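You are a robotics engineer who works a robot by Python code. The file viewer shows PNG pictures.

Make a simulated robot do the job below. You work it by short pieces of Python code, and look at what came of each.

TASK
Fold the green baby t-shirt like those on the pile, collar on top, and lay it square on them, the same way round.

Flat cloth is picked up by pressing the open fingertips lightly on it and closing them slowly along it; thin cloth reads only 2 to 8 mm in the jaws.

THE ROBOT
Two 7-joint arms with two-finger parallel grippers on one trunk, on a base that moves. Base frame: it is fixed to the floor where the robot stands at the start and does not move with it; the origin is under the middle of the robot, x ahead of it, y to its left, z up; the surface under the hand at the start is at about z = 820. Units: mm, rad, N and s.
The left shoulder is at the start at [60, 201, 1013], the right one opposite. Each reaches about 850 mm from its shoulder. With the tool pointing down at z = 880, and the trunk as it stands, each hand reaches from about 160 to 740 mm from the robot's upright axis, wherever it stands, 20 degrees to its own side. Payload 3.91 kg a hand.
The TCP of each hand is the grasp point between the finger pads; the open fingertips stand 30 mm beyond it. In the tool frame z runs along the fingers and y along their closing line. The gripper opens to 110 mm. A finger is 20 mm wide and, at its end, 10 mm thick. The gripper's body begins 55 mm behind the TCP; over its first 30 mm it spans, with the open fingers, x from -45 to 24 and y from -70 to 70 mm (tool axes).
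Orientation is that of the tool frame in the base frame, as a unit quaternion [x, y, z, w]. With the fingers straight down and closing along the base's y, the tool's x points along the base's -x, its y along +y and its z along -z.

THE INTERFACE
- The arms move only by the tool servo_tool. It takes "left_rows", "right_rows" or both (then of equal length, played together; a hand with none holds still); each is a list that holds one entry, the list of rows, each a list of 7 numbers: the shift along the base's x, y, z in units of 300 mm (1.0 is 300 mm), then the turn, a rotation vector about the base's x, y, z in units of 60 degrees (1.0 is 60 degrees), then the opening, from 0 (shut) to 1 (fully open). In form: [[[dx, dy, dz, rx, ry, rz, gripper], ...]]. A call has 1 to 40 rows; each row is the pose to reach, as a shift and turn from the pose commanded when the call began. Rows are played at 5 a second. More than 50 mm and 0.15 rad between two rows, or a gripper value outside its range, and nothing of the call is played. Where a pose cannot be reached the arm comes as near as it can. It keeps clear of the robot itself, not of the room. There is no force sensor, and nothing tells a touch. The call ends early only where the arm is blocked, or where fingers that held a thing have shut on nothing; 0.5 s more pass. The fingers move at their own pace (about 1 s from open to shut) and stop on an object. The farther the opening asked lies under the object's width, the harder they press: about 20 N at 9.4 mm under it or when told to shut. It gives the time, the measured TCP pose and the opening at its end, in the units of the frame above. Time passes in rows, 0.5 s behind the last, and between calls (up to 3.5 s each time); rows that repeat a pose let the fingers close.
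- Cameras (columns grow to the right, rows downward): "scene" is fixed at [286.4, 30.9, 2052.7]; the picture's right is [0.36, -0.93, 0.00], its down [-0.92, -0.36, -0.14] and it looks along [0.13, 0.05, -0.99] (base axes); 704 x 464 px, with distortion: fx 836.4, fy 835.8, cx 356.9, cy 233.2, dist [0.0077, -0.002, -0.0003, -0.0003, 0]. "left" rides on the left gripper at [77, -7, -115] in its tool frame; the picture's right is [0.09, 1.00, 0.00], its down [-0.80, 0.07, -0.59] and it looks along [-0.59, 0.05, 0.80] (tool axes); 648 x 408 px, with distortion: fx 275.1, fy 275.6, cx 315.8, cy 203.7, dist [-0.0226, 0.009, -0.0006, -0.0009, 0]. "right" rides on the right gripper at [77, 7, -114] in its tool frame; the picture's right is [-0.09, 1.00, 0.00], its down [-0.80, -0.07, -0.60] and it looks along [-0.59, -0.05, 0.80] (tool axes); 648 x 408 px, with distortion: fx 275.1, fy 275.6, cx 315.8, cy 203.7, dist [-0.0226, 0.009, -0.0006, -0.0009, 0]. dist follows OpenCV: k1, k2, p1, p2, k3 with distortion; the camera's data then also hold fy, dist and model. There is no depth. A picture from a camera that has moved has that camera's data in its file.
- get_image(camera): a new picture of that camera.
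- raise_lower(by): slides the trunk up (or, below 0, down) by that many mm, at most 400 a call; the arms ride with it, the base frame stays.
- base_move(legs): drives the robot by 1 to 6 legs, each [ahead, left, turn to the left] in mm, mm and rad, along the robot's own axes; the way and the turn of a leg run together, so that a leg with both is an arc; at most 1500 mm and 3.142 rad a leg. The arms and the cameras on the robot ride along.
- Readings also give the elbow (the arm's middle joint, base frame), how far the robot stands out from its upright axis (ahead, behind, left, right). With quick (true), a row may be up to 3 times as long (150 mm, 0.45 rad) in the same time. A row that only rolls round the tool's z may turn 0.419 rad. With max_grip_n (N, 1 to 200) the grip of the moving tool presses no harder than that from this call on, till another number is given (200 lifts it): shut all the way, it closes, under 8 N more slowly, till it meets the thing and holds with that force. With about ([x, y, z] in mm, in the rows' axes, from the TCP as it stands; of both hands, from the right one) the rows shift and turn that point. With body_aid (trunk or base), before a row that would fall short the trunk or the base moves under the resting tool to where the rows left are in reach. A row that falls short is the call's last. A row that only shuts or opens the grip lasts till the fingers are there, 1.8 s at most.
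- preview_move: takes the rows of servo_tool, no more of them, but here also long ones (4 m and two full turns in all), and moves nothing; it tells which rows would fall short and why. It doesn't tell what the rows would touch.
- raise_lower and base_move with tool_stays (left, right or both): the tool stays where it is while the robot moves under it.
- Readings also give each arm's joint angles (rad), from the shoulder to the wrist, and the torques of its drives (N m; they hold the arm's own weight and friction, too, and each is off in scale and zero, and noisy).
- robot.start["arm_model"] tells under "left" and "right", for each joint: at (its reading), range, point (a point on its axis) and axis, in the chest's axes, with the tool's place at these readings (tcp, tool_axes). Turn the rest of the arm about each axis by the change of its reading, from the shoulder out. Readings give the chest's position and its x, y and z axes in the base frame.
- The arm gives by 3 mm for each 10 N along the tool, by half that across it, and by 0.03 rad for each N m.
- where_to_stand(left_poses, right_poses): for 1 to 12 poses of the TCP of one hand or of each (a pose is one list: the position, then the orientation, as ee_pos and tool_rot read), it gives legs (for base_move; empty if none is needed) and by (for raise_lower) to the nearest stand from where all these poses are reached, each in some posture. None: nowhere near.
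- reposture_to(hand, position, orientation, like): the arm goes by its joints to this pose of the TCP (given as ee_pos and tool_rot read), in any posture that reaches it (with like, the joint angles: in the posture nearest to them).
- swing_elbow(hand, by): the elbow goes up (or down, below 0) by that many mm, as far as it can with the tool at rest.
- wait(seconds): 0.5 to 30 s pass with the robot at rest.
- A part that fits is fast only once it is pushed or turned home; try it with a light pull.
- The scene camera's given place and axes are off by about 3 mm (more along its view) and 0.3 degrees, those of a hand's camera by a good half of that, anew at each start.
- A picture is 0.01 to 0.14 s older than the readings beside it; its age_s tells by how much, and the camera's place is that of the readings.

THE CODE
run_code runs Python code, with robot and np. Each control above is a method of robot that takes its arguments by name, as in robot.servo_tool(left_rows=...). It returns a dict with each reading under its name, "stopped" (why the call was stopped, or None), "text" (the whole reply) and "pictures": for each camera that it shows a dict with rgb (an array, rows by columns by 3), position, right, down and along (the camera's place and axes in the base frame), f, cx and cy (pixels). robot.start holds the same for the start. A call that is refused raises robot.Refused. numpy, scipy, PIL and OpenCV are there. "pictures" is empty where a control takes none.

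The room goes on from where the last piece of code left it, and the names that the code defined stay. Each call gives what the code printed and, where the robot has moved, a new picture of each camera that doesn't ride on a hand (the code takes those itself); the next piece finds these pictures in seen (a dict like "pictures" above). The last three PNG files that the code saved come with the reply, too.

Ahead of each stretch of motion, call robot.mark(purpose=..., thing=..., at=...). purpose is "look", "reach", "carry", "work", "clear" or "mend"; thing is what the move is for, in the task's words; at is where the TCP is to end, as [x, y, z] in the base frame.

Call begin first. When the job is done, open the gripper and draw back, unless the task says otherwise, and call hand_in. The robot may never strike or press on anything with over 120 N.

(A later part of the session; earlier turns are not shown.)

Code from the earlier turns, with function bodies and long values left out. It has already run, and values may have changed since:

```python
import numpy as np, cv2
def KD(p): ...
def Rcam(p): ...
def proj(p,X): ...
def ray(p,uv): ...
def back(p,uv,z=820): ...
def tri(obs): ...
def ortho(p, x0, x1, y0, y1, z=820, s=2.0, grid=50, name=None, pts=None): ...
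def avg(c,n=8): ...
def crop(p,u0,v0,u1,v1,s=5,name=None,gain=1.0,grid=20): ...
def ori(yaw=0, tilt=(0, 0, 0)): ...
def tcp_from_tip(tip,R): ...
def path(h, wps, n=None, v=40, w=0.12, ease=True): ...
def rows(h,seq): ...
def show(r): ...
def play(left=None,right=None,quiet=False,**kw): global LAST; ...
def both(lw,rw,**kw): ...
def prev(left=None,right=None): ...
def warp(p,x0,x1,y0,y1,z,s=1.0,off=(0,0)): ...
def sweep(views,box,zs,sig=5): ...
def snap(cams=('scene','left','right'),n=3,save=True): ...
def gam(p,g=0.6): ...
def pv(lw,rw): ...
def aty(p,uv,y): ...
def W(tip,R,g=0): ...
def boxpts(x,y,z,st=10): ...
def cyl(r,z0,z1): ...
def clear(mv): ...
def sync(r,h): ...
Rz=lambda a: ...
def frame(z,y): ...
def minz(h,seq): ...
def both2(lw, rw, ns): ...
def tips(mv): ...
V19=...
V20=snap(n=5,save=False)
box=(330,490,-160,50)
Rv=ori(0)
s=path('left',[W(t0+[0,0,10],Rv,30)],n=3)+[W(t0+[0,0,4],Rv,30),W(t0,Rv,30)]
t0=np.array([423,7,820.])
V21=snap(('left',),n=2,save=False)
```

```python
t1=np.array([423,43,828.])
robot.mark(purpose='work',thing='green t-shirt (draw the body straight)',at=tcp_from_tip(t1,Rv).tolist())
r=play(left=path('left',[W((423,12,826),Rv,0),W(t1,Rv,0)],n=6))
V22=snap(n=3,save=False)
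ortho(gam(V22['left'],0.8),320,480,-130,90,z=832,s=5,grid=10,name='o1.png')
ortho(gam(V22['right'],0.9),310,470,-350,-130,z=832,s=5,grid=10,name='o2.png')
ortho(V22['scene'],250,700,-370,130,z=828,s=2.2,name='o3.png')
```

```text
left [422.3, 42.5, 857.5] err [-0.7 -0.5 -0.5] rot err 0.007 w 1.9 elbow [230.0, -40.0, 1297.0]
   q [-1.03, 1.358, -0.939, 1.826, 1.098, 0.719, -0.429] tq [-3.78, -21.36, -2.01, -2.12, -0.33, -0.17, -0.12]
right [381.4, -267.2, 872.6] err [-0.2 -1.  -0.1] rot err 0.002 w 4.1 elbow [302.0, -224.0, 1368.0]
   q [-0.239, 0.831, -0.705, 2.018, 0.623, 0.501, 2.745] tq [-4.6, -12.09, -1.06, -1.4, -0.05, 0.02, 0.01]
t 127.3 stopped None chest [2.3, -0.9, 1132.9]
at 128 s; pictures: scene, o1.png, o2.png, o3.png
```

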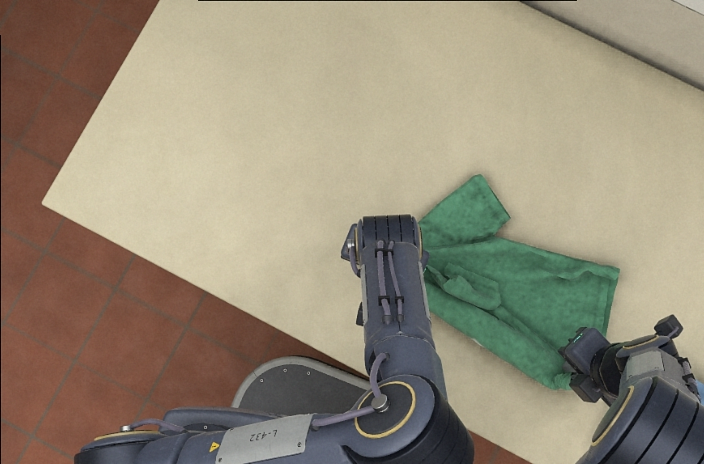

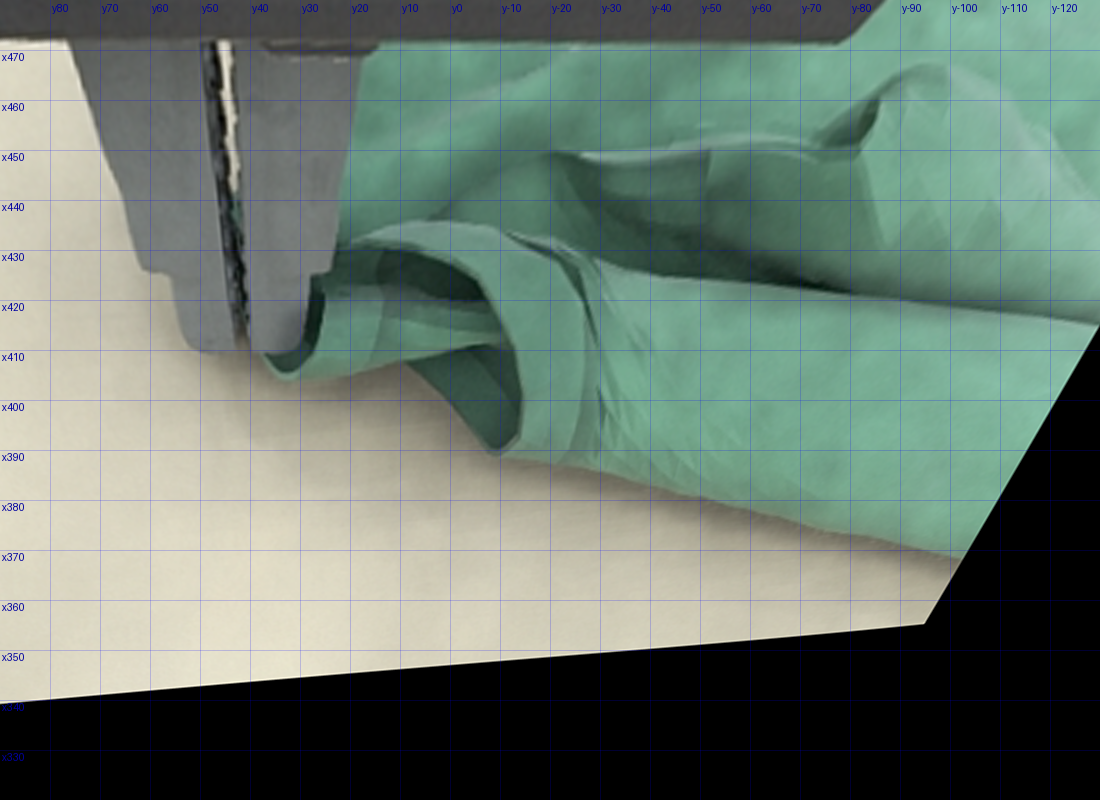

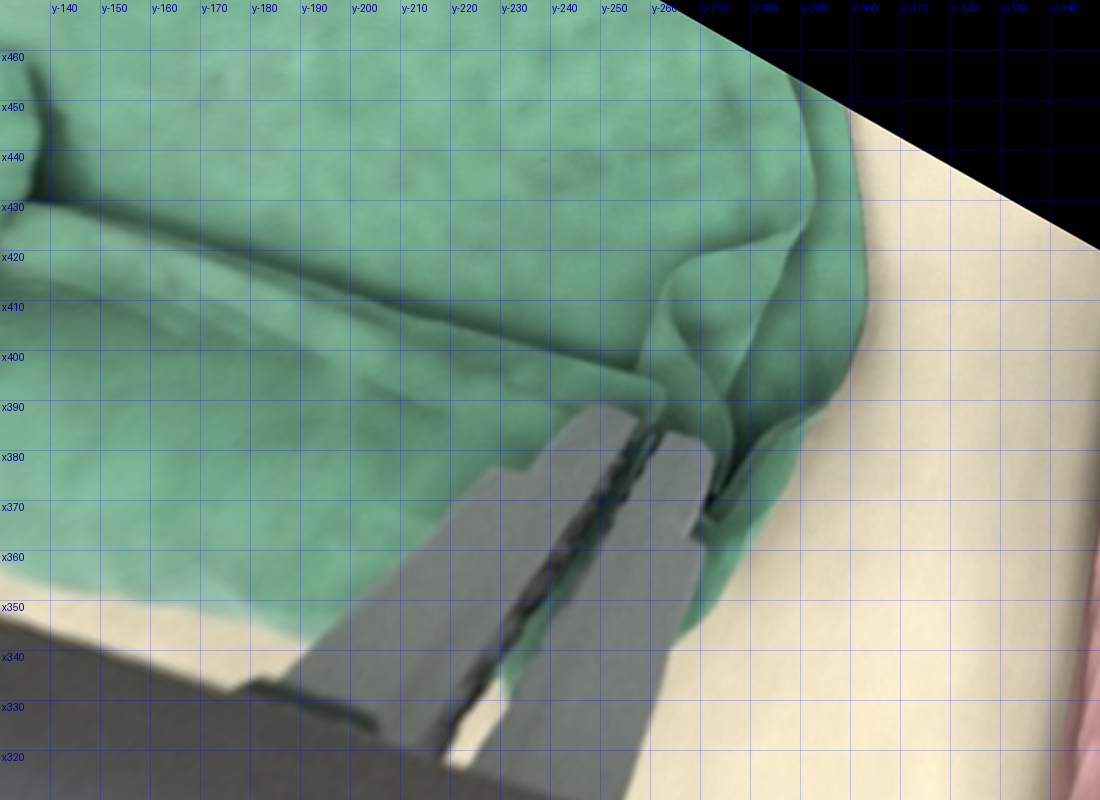

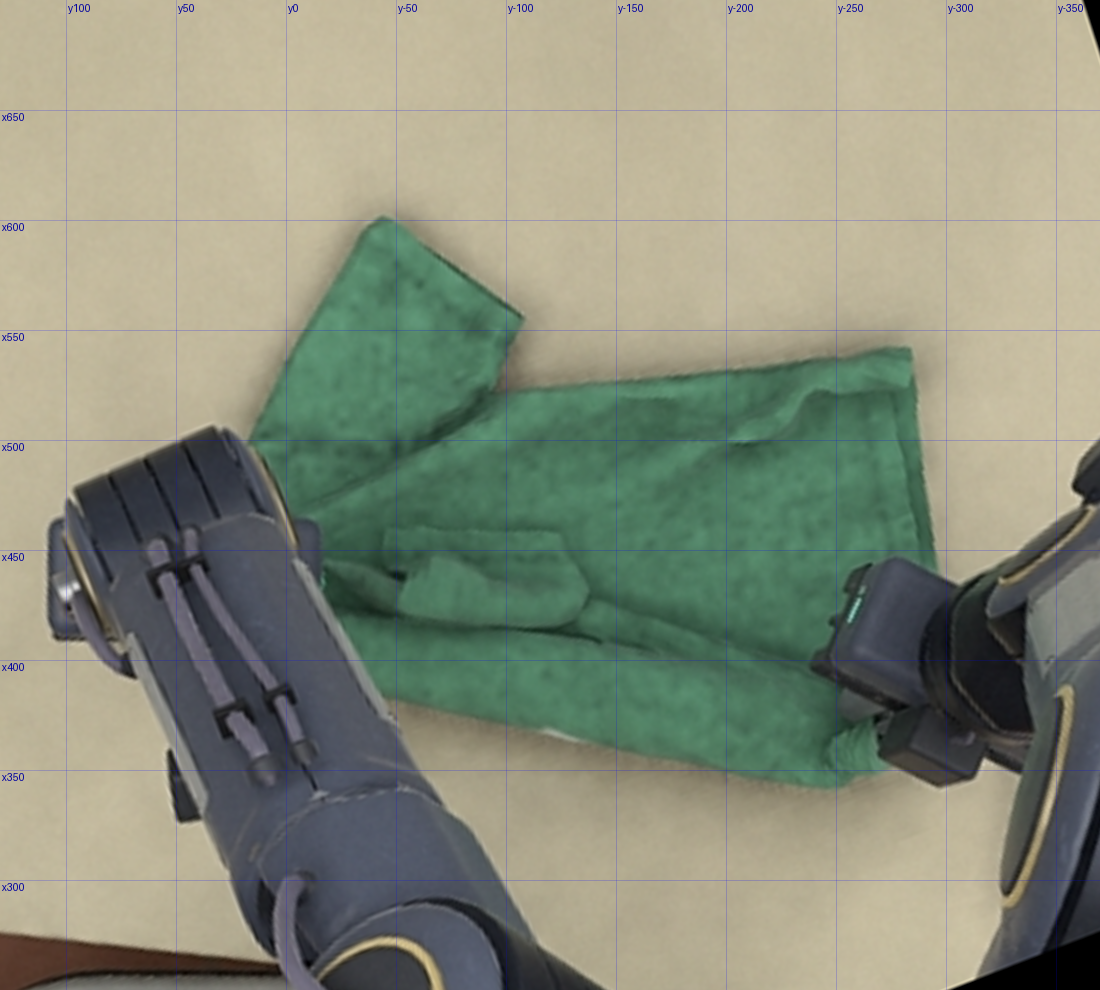

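```python
robot.mark(purpose='mend',thing='near sleeve of the green t-shirt',at=[465,-55,875])
s=[W((423,40,826),Rv,0),W((423,40,826),Rv,14),W((423,40,828),Rv,14),W((423,41,840),Rv,14)]
r=play(left=s,quiet=True)
s=path('left',[W((430,25,885),ori(-20),20),W((462,-60,905),ori(-90,(0,15,0)),36)],v=30,w=0.12)
pr=prev(left=s)
if 'every row' in pr['text']:
    r=play(left=s)
    V23=snap(n=4)
    ortho(gam(V23['left'],0.8),340,540,-170,70,z=835,s=5,grid=10,name='o1.png')
```

```text
every row is in reach
left [469.7, -60.5, 933.5] err [-0.1 -0.5 -0.5] rot err 0.004 w 36.6 elbow [268.0, -2.0, 1307.0]
   q [-0.878, 1.295, -0.738, 1.241, 0.562, 1.236, -1.375] tq [-5.0, -26.44, -0.69, -4.17, -0.09, 0.17, -0.06]
right [381.3, -267.5, 872.5] err [-0.3 -1.3 -0.2] rot err 0.002 w 4.1 elbow [303.0, -225.0, 1368.0]
   q [-0.236, 0.833, -0.702, 2.018, 0.625, 0.496, 2.744] tq [-4.87, -11.96, -0.81, -1.47, -0.01, 0.08, -0.02]
t 133.5 stopped None chest [2.4, -1.1, 1134.1]
at 134 s; pictures: scene, left.png, right.png, o1.png
```

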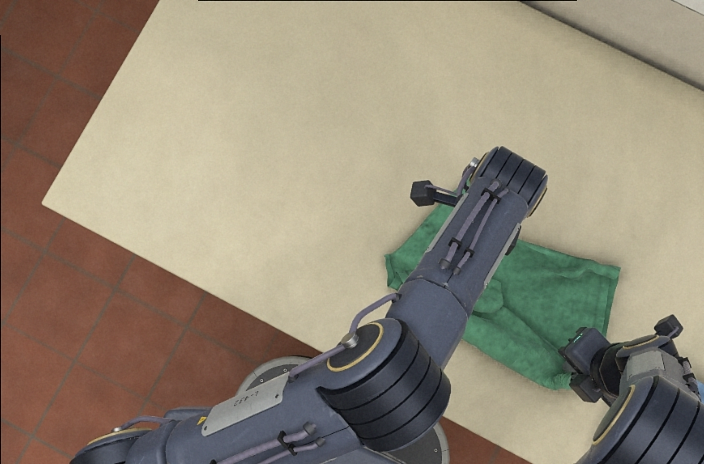

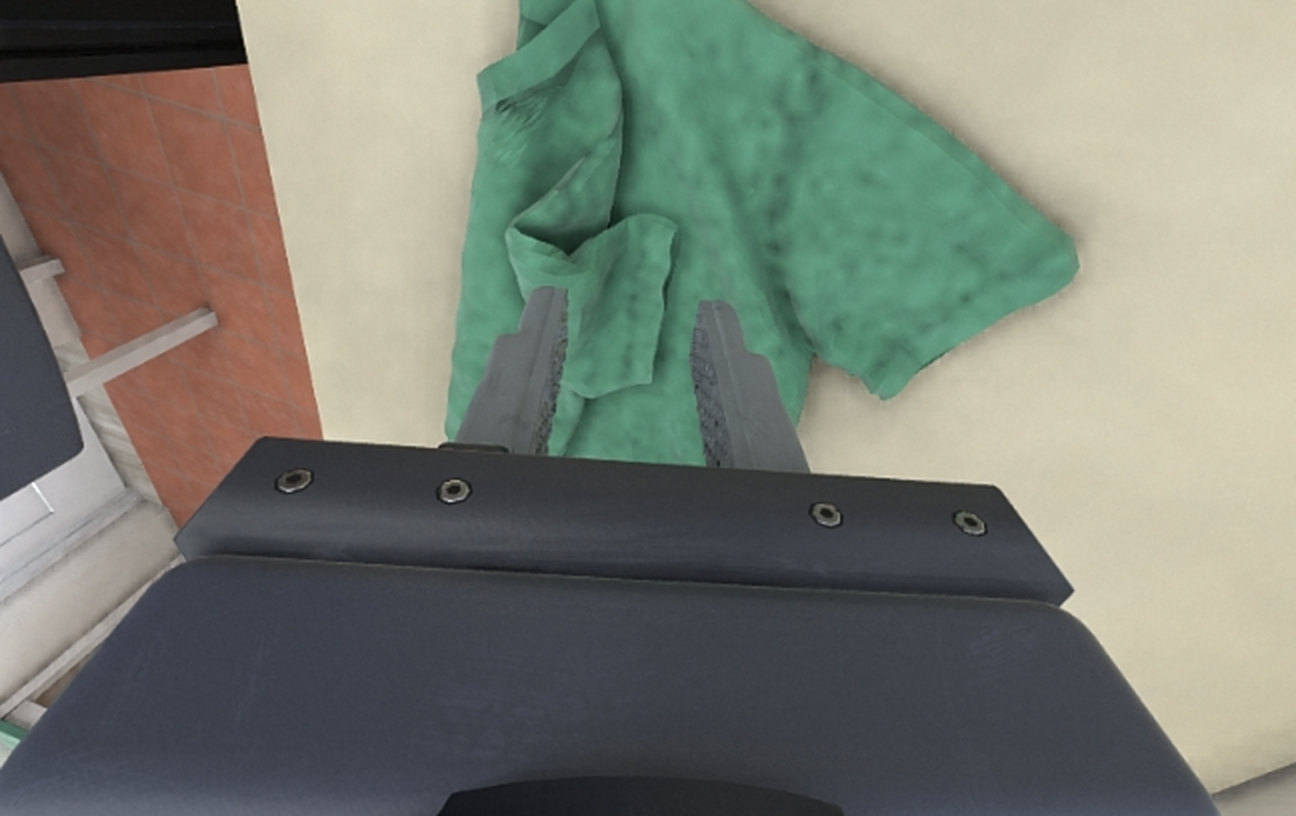

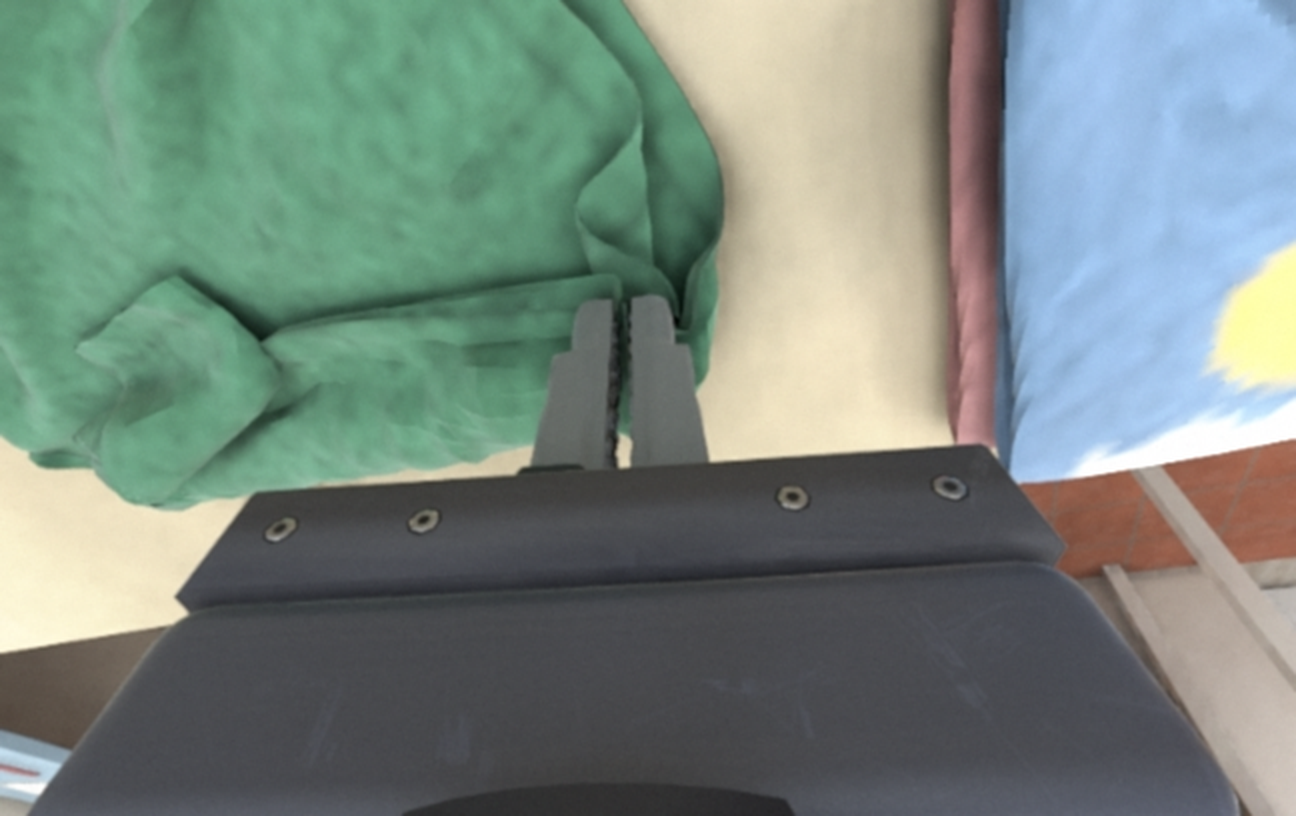

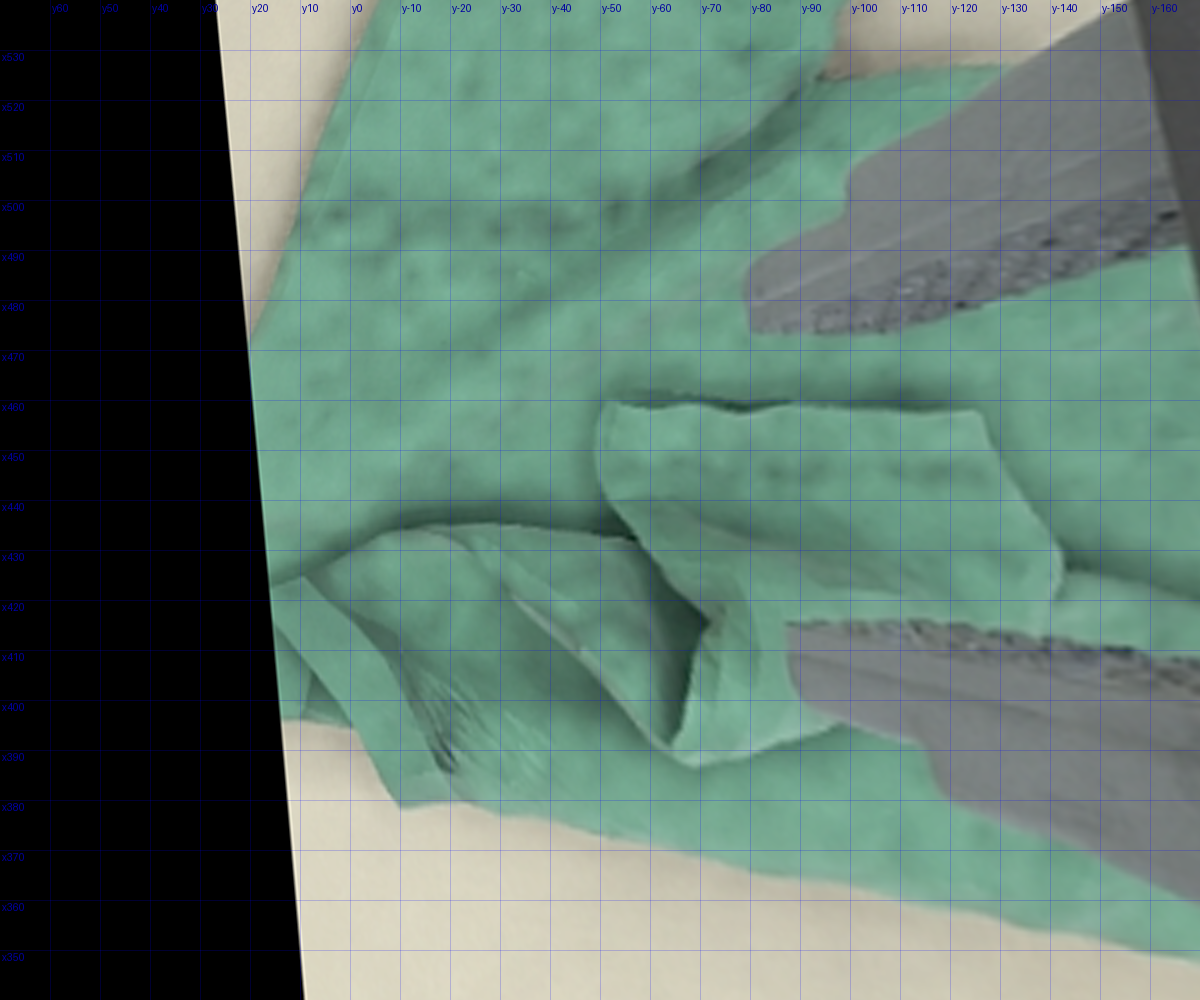

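```python
crop(gam(V23['left'],0.8),240,85,360,210,8,'c1.png',1.6,grid=10)
print(tri([(V23['left'],(339.5,113.5)),(V23['right'],(39,175))]))
print(tri([(V23['left'],(325,191)),(V23['right'],(88,138))]))
box=(400,510,-150,-20)
Z,C=sweep([(V22['scene'],(-1,-0.5)),(V23['left'],(0,0)),(V23['right'],(0,0))],box,np.arange(812,870,1.0),sig=4)
print('y   ',np.arange(-30,-140,-10))
for x in range(500,405,-10):
    print(x,[int(Z[510-x,-20-y]) if C[510-x,-20-y]>.35 else 0 for y in range(-30,-140,-10)])
```

```text
(array([459.84585076, -54.86014873, 827.01984992]), [array([0.1, 0. ]), array([0.1, 0.1])])
(array([ 457.80963846, -129.83067477,  828.93211168]), [array([1.1, 0.3]), array([1.4, 1.5])])
y    [ -30  -40  -50  -60  -70  -80  -90 -100 -110 -120 -130]
500 [0, 814, 0, 819, 821, 820, 820, 824, 0, 0, 0]
490 [0, 0, 0, 827, 826, 0, 841, 0, 0, 0, 859]
480 [0, 832, 831, 0, 0, 851, 0, 858, 858, 0, 0]
470 [0, 0, 0, 0, 829, 852, 831, 0, 823, 832, 851]
460 [821, 0, 0, 839, 829, 833, 836, 831, 832, 835, 829]
450 [0, 0, 0, 0, 0, 0, 836, 0, 0, 836, 0]
440 [813, 0, 843, 0, 0, 866, 856, 0, 0, 0, 838]
430 [812, 863, 843, 0, 855, 0, 859, 853, 845, 849, 847]
420 [0, 0, 0, 0, 0, 0, 837, 842, 0, 0, 0]
410 [834, 0, 812, 853, 0, 0, 0, 0, 863, 866, 0]
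at 134 s; pictures: c1.png
```

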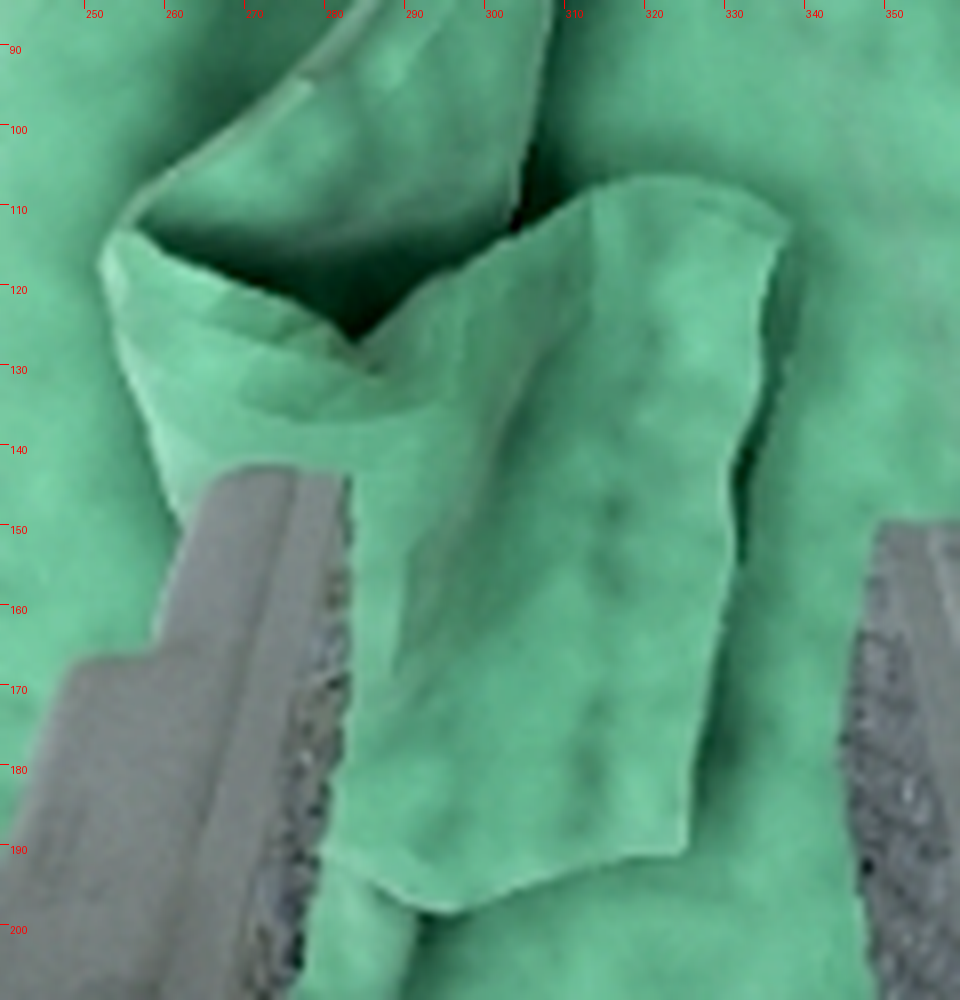

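```python
Rl=ori(-90,(0,15,0)); zt=Rl.apply([0,0,1]); t0=np.array([444,-66,833.])
s=path('left',[W(t0-25*zt,Rl,42),W(t0,Rl,42)],v=20)+[W(t0,Rl,g) for g in (34,26,18,10,3,0,0)]
robot.mark(purpose='mend',thing='near sleeve of the green t-shirt',at=tcp_from_tip(t0,Rl).tolist())
r=play(left=s)
V24=snap(('left','right'),n=2,save=False)
crop(gam(V24['left'],0.8),180,30,450,230,4,'c1.png',1.4,grid=10)
crop(gam(V24['right'],0.9),0,90,200,250,5,'c2.png',1.4,grid=10)
```

```text
left [451.1, -66.5, 862.1] err [-0.7 -0.5  0.1] rot err 0.003 w 1.9 elbow [276.0, -18.0, 1272.0]
   q [-0.864, 1.407, -0.686, 1.283, 0.613, 1.084, -1.395] tq [-4.47, -26.27, -0.93, -3.83, -0.17, 0.23, -0.14]
right [381.3, -267.5, 872.5] err [-0.3 -1.3 -0.2] rot err 0.002 w 4.1 elbow [302.0, -224.0, 1368.0]
   q [-0.241, 0.829, -0.705, 2.018, 0.621, 0.499, 2.747] tq [-4.72, -12.07, -0.92, -1.37, 0.04, 0.11, 0.0]
t 137.6 stopped None chest [2.5, -1.1, 1132.7]
at 138 s; pictures: scene, c1.png, c2.png
```

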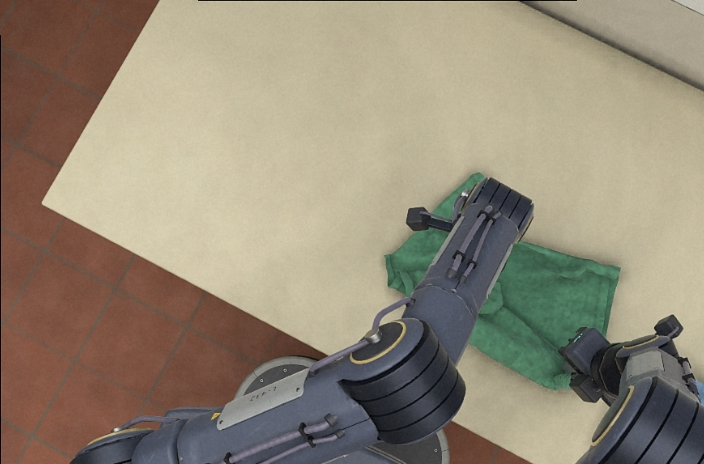

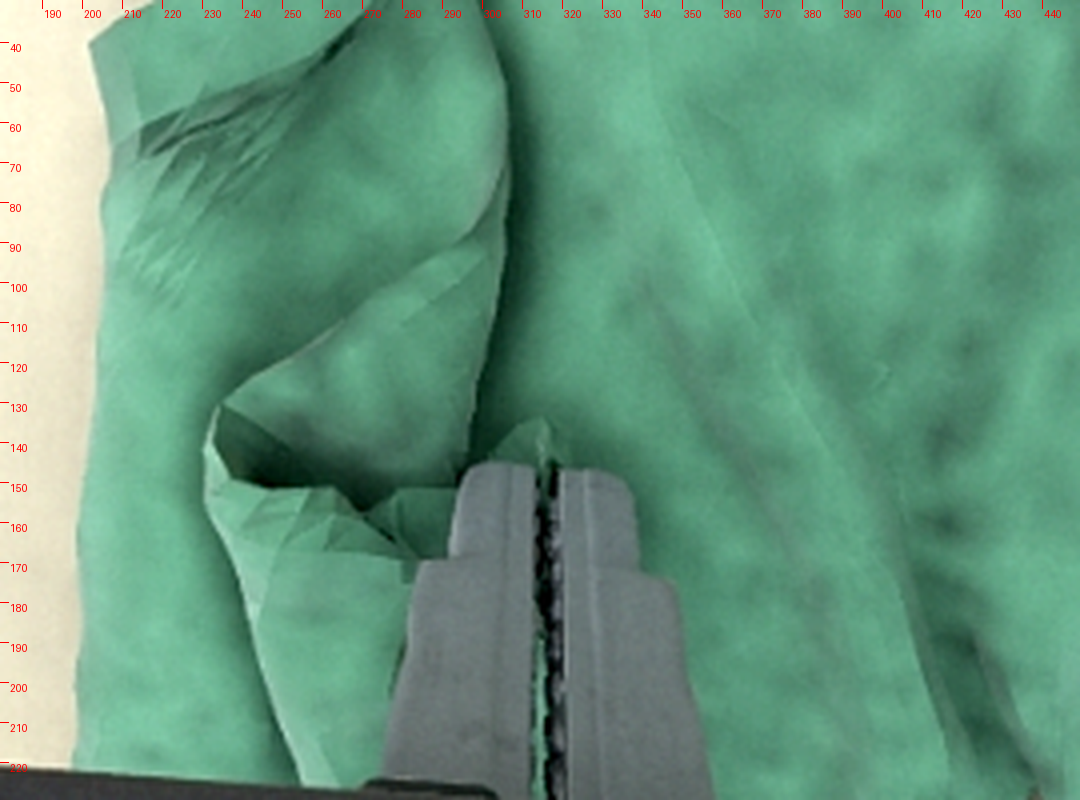

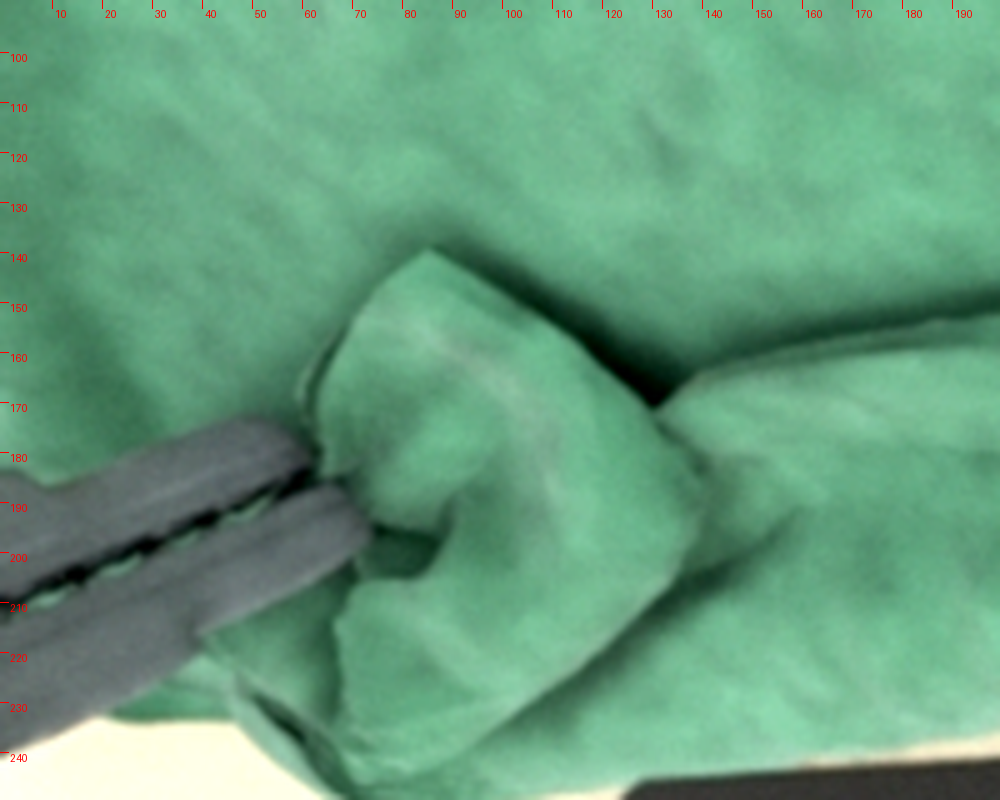

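```python
lw=[W((440,-55,880),frame((-0.15,0.08,-0.98),(1,0,-0.15))),W((430,-38,960),frame((0,0.15,-0.99),(1,0,0)))]
rw=[W((380,-262,850),ori(-200,(8,0,0))),W((385,-258,885),ori(-180,(8,-3,0)))]
mv=both2(lw,rw,[3,4]); print(tips(mv),clear(mv)); pr=prev(**mv)
if 'every row' in pr['text']:
    robot.mark(purpose='mend',thing='green t-shirt (lift the near side open)',at=lw[-1][0].tolist())
    r=play(**mv)
    V25=snap(n=3)
    ortho(V25['scene'],250,700,-370,130,z=828,s=2.2,name='o3.png')
```

```text
[209, 213, 217, 222, 227, 231, 236] [86, 88, 91, 97, 103, 107, 110]
every row is in reach
left [429.3, -43.4, 989.1] err [-0.7 -0.9 -0.6] rot err 0.003 w 1.9 elbow [169.0, -25.0, 1361.0]
   q [-1.213, 1.161, -0.913, 1.562, 0.473, 1.035, -1.3] tq [-2.89, -21.35, -1.95, -4.1, -0.83, 0.0, -0.14]
right [382.7, -262.8, 914.8] err [-0.7 -0.6  0.1] rot err 0.005 w 4.1 elbow [256.0, -247.0, 1406.0]
   q [-0.25, 0.641, -0.653, 2.107, 0.469, 0.424, 2.436] tq [-4.37, -10.56, -0.72, -1.73, -0.07, -0.17, -0.02]
t 140.0 stopped None chest [2.0, -1.2, 1134.2]
at 140 s; pictures: scene, left.png, right.png, o3.png
```

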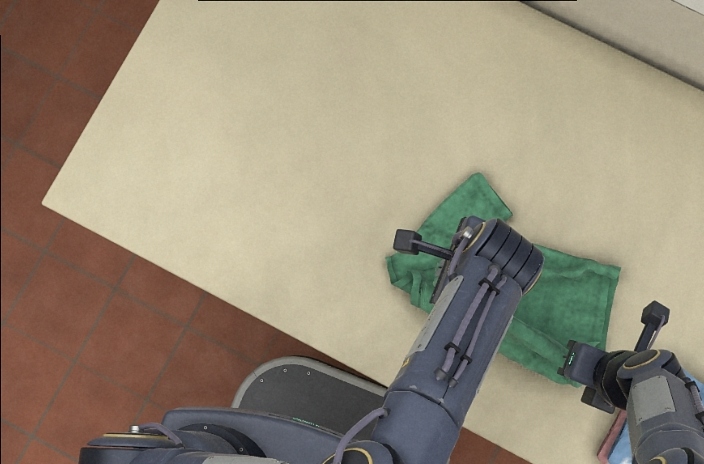

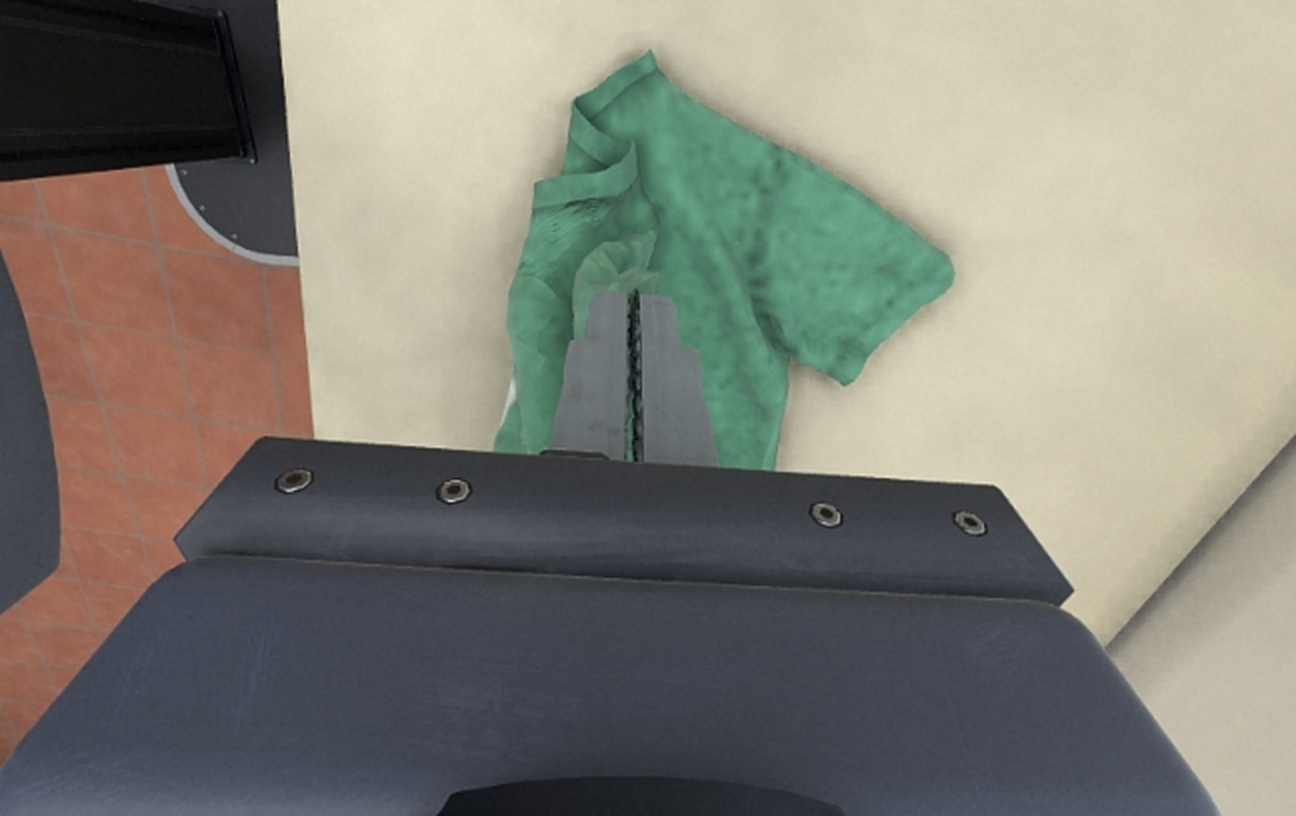

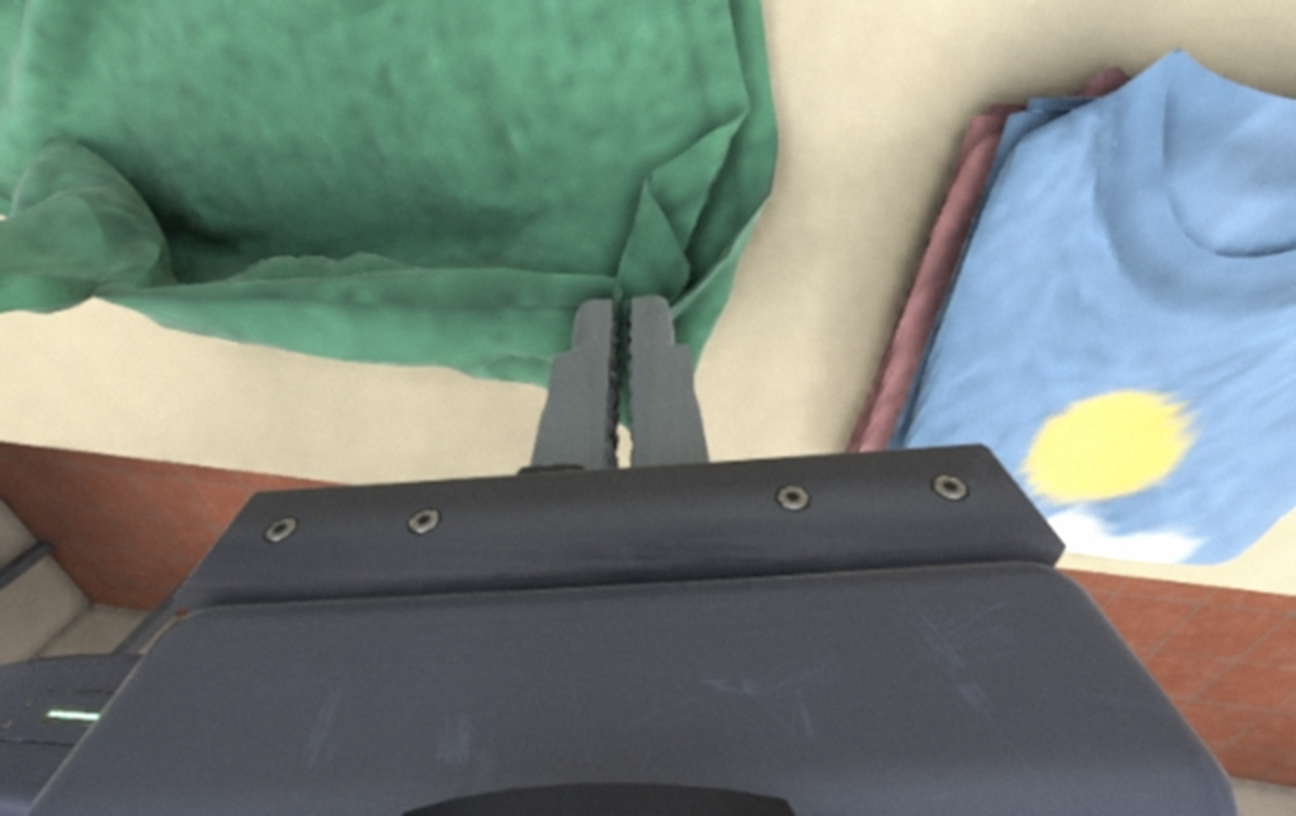

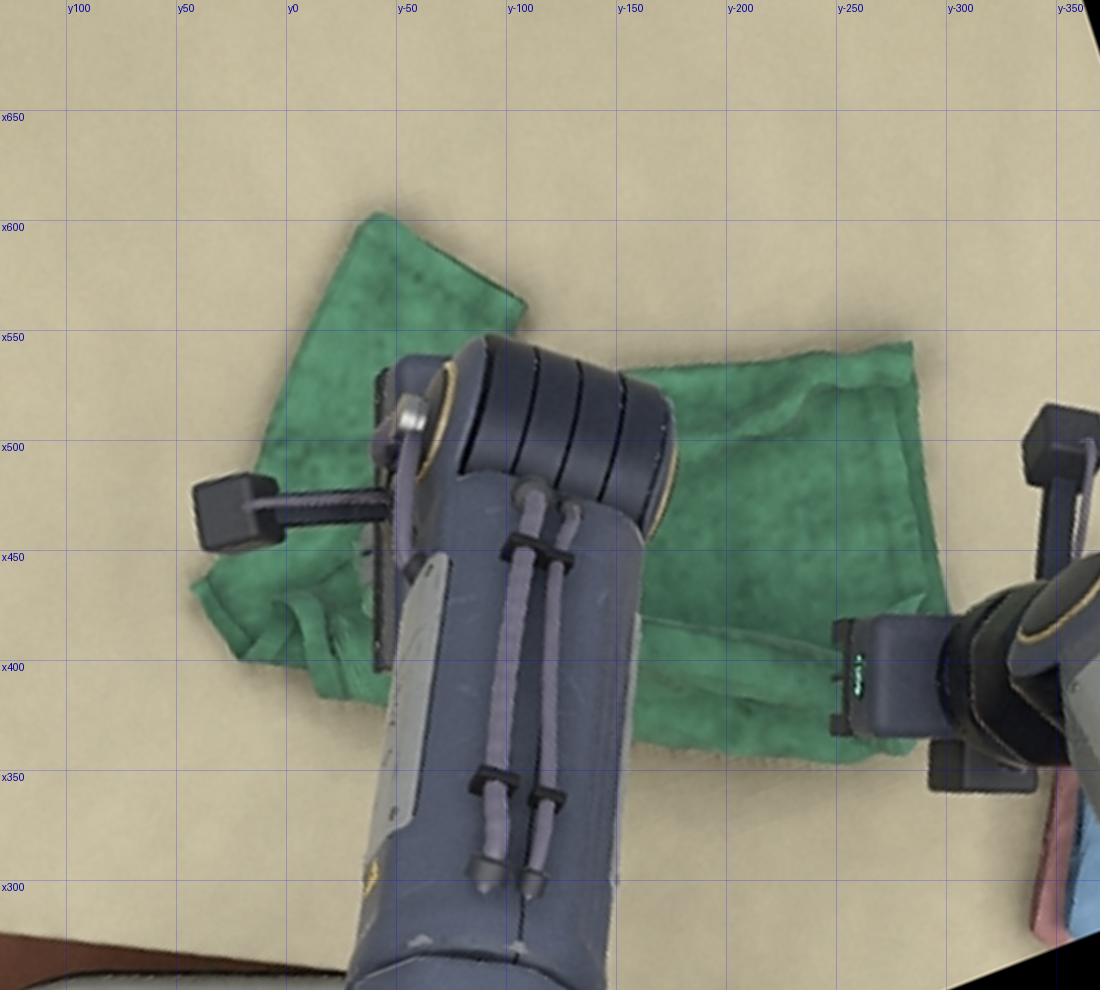

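```python
lw=[W((465,-36,1030),frame((0.05,0.12,-0.99),(1,0,0))),W((510,-34,1100),frame((0.12,0.08,-0.99),(1,0,0.1)))]
rw=[W((430,-254,952),ori(-162,(8,-5,0))),W((482,-252,1022),ori(-145,(8,-8,0)))]
mv=both2(lw,rw,[4,5]); print(tips(mv),clear(mv)); pr=prev(**mv)
if 'every row' in pr['text']:
    r=play(**mv)
    V26=snap(n=3)
    ortho(V26['scene'],250,700,-370,130,z=828,s=2.2,name='o3.png')
```

```text
[235, 235, 234, 234, 233, 233, 233, 233, 233] [110, 109, 109, 109, 109, 110, 111, 113, 115]
every row is in reach
left [506.8, -37.5, 1129.5] err [ 0.4 -1.1 -0.2] rot err 0.004 w 1.9 elbow [181.0, 17.0, 1389.0]
   q [-1.138, 1.019, -1.026, 1.236, 0.387, 1.293, -1.316] tq [-3.8, -21.52, -1.88, -5.59, -0.88, -0.2, -0.07]
right [477.7, -256.7, 1051.8] err [-0.1 -0.5  0.4] rot err 0.006 w 4.1 elbow [199.0, -242.0, 1438.0]
   q [-0.445, 0.473, -0.709, 1.761, 0.164, 0.836, 2.232] tq [-3.73, -9.84, 0.0, -4.73, 0.02, -0.25, -0.04]
t 142.3 stopped None chest [2.3, -1.1, 1132.7]
at 143 s; pictures: scene, left.png, right.png, o3.png
```

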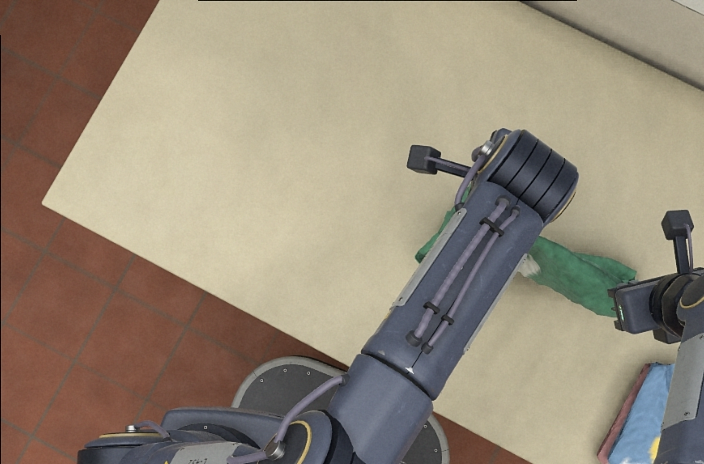

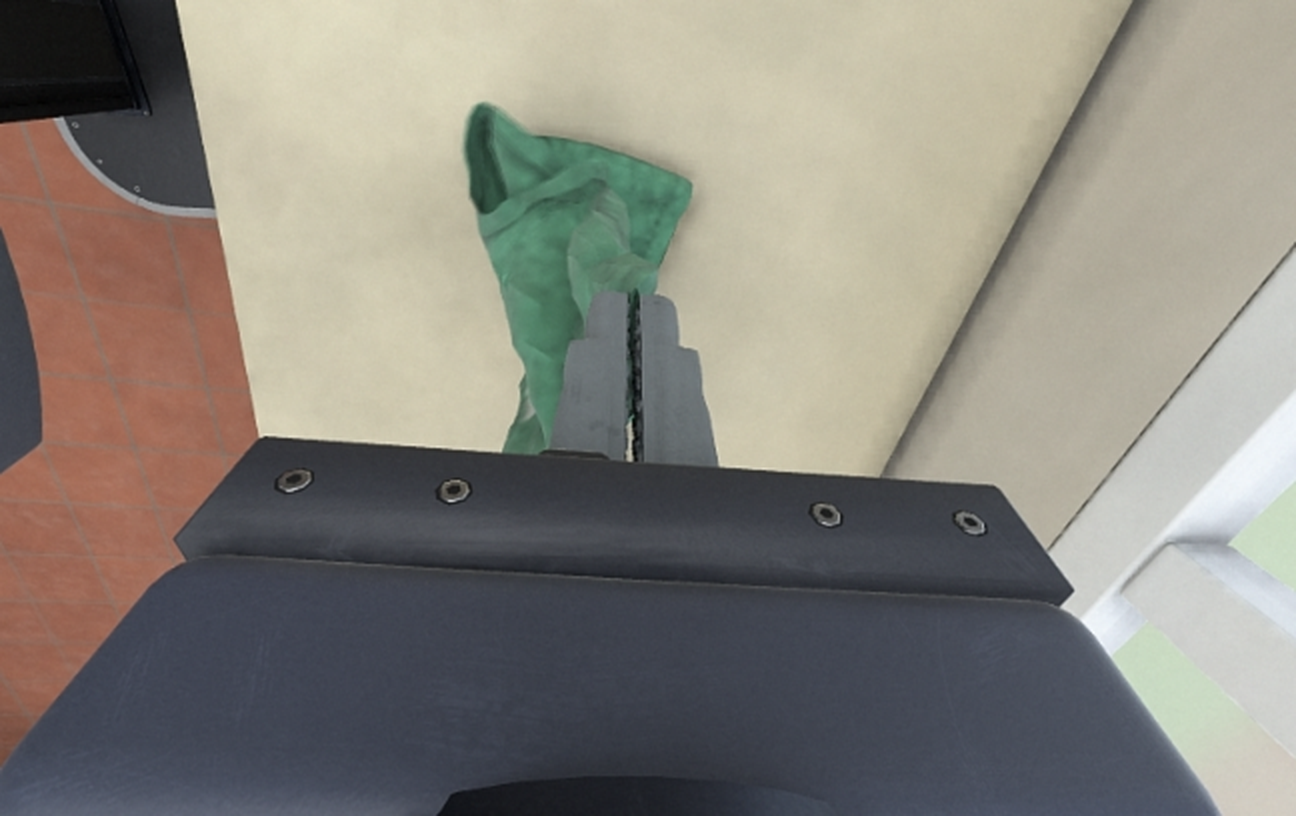

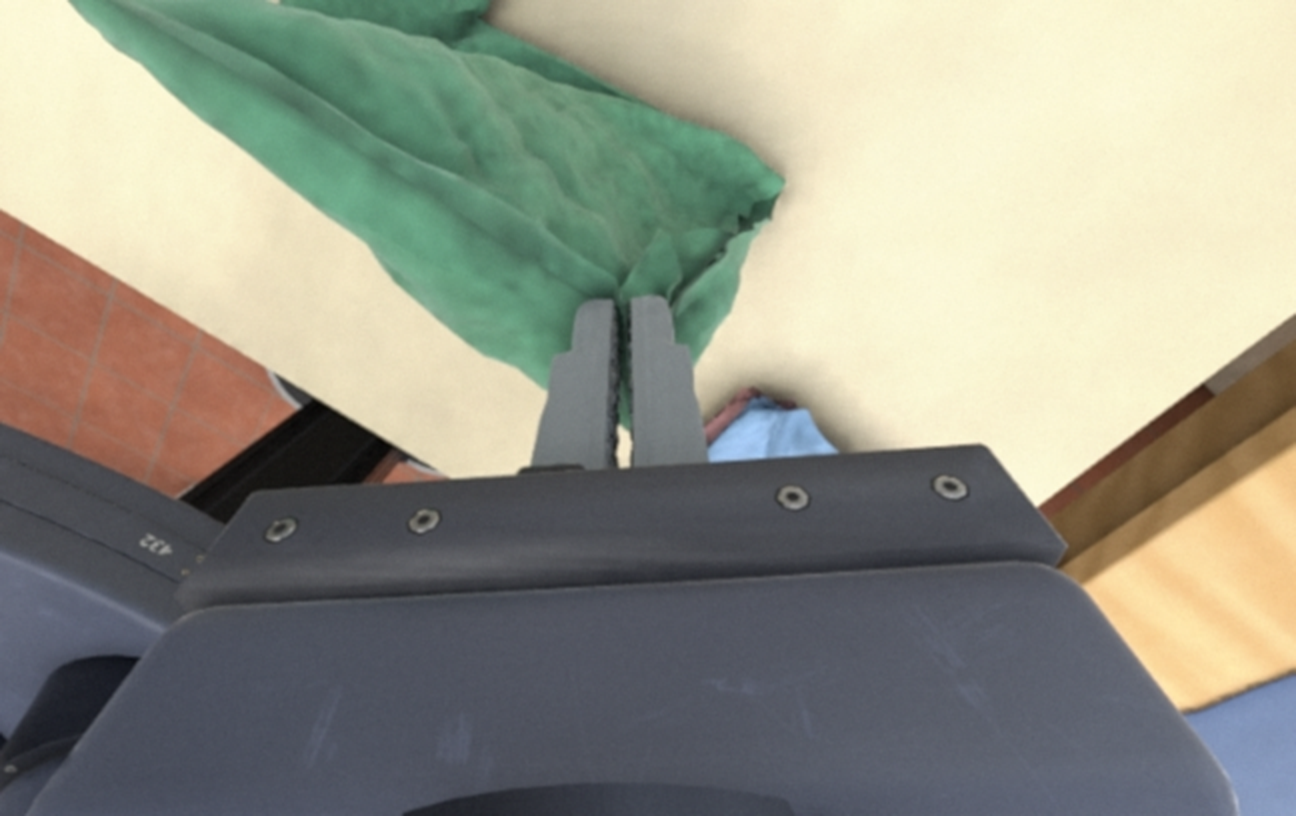

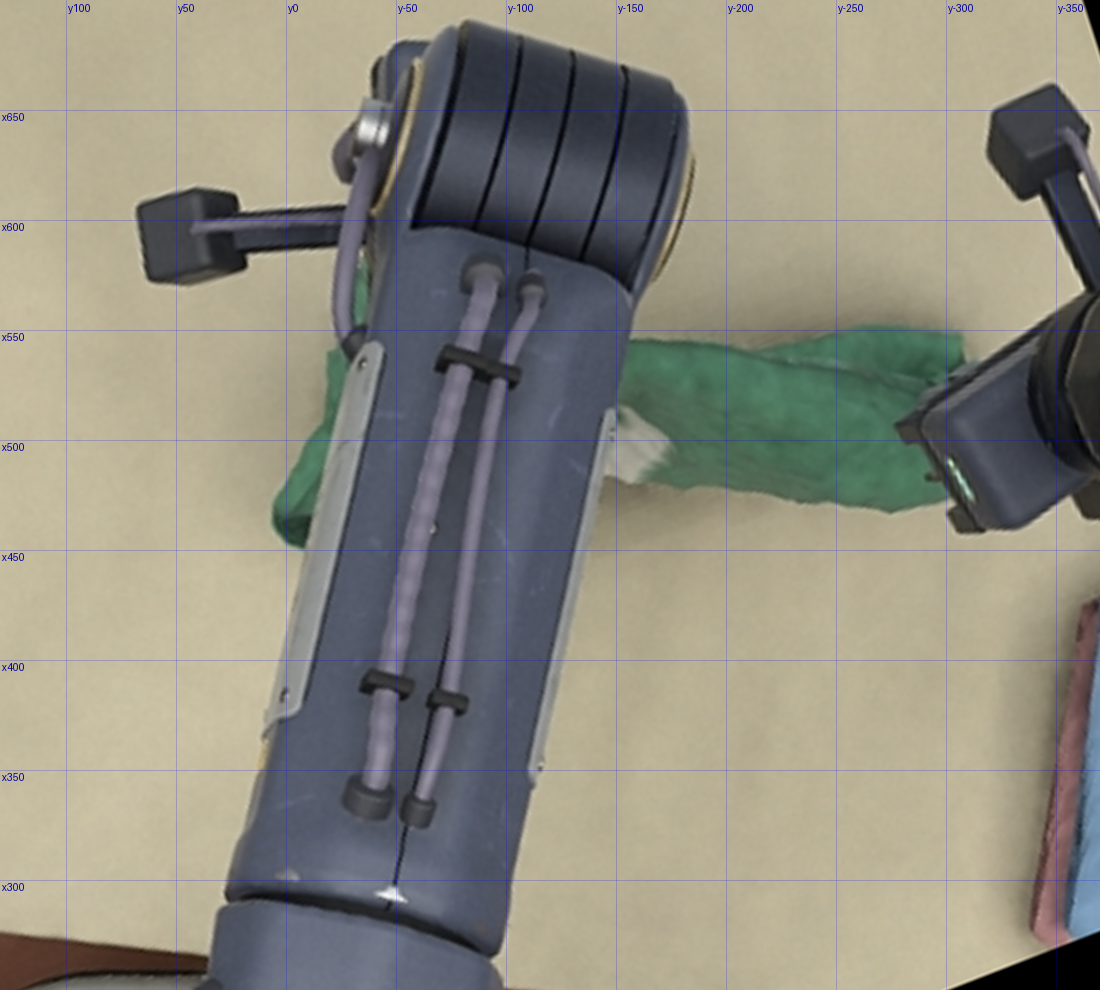

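```python
lw=[W((555,30,1185),frame((0.25,0.1,-0.96),(1,0,0.25))),W((615,235,1210),frame((0.3,0.05,-0.95),(1,0,0.3)))]
rw=[W((532,-188,1107),ori(-138,(12,-12,0))),W((597,17,1132),ori(-125,(22,-22,0)))]
mv=both2(lw,rw,[5,9]); print(tips(mv),clear(mv)); pr=prev(**mv)
```

```text
[232, 232, 232, 232, 232, 232, 232, 232, 232, 232, 232, 232, 232, 232] [115, 115, 115, 115, 115, 116, 118, 120, 121, 123, 126, 128, 131, 134]
every row is in reach
at 143 s; pictures: scene
```

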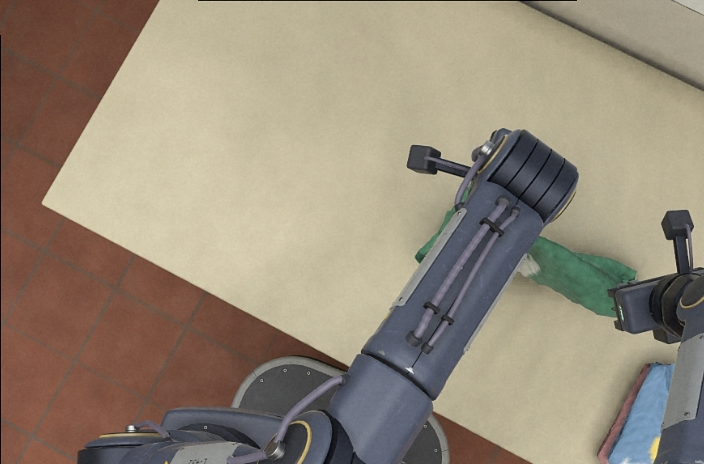

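```python
robot.mark(purpose='mend',thing='green t-shirt (lift clear to lay it out afresh)',at=lw[-1][0].tolist())
r=play(**mv)
V27=snap(n=3)
crop(gam(V27['scene'],0.8),150,0,520,220,3,'c1.png',1.4)
```

```text
left [605.5, 232.8, 1238.9] err [-0.5 -0.7  0.3] rot err 0.001 w 1.9 elbow [237.0, 154.0, 1418.0]
   q [-0.675, 0.735, -1.091, 1.016, 0.316, 1.318, -1.785] tq [-4.63, -18.45, -0.87, -6.18, -0.62, -0.71, -0.07]
right [585.5, 6.1, 1158.2] err [-0.5  0.1  0.5] rot err 0.004 w 4.1 elbow [224.0, -162.0, 1426.0]
   q [-0.698, 0.686, -0.475, 1.347, 0.288, 0.805, 2.328] tq [-4.74, -13.32, -0.02, -6.07, 0.03, -0.46, -0.08]
t 147.0 stopped None chest [2.6, 0.3, 1133.2]
at 148 s; pictures: scene, left.png, right.png, c1.png
```

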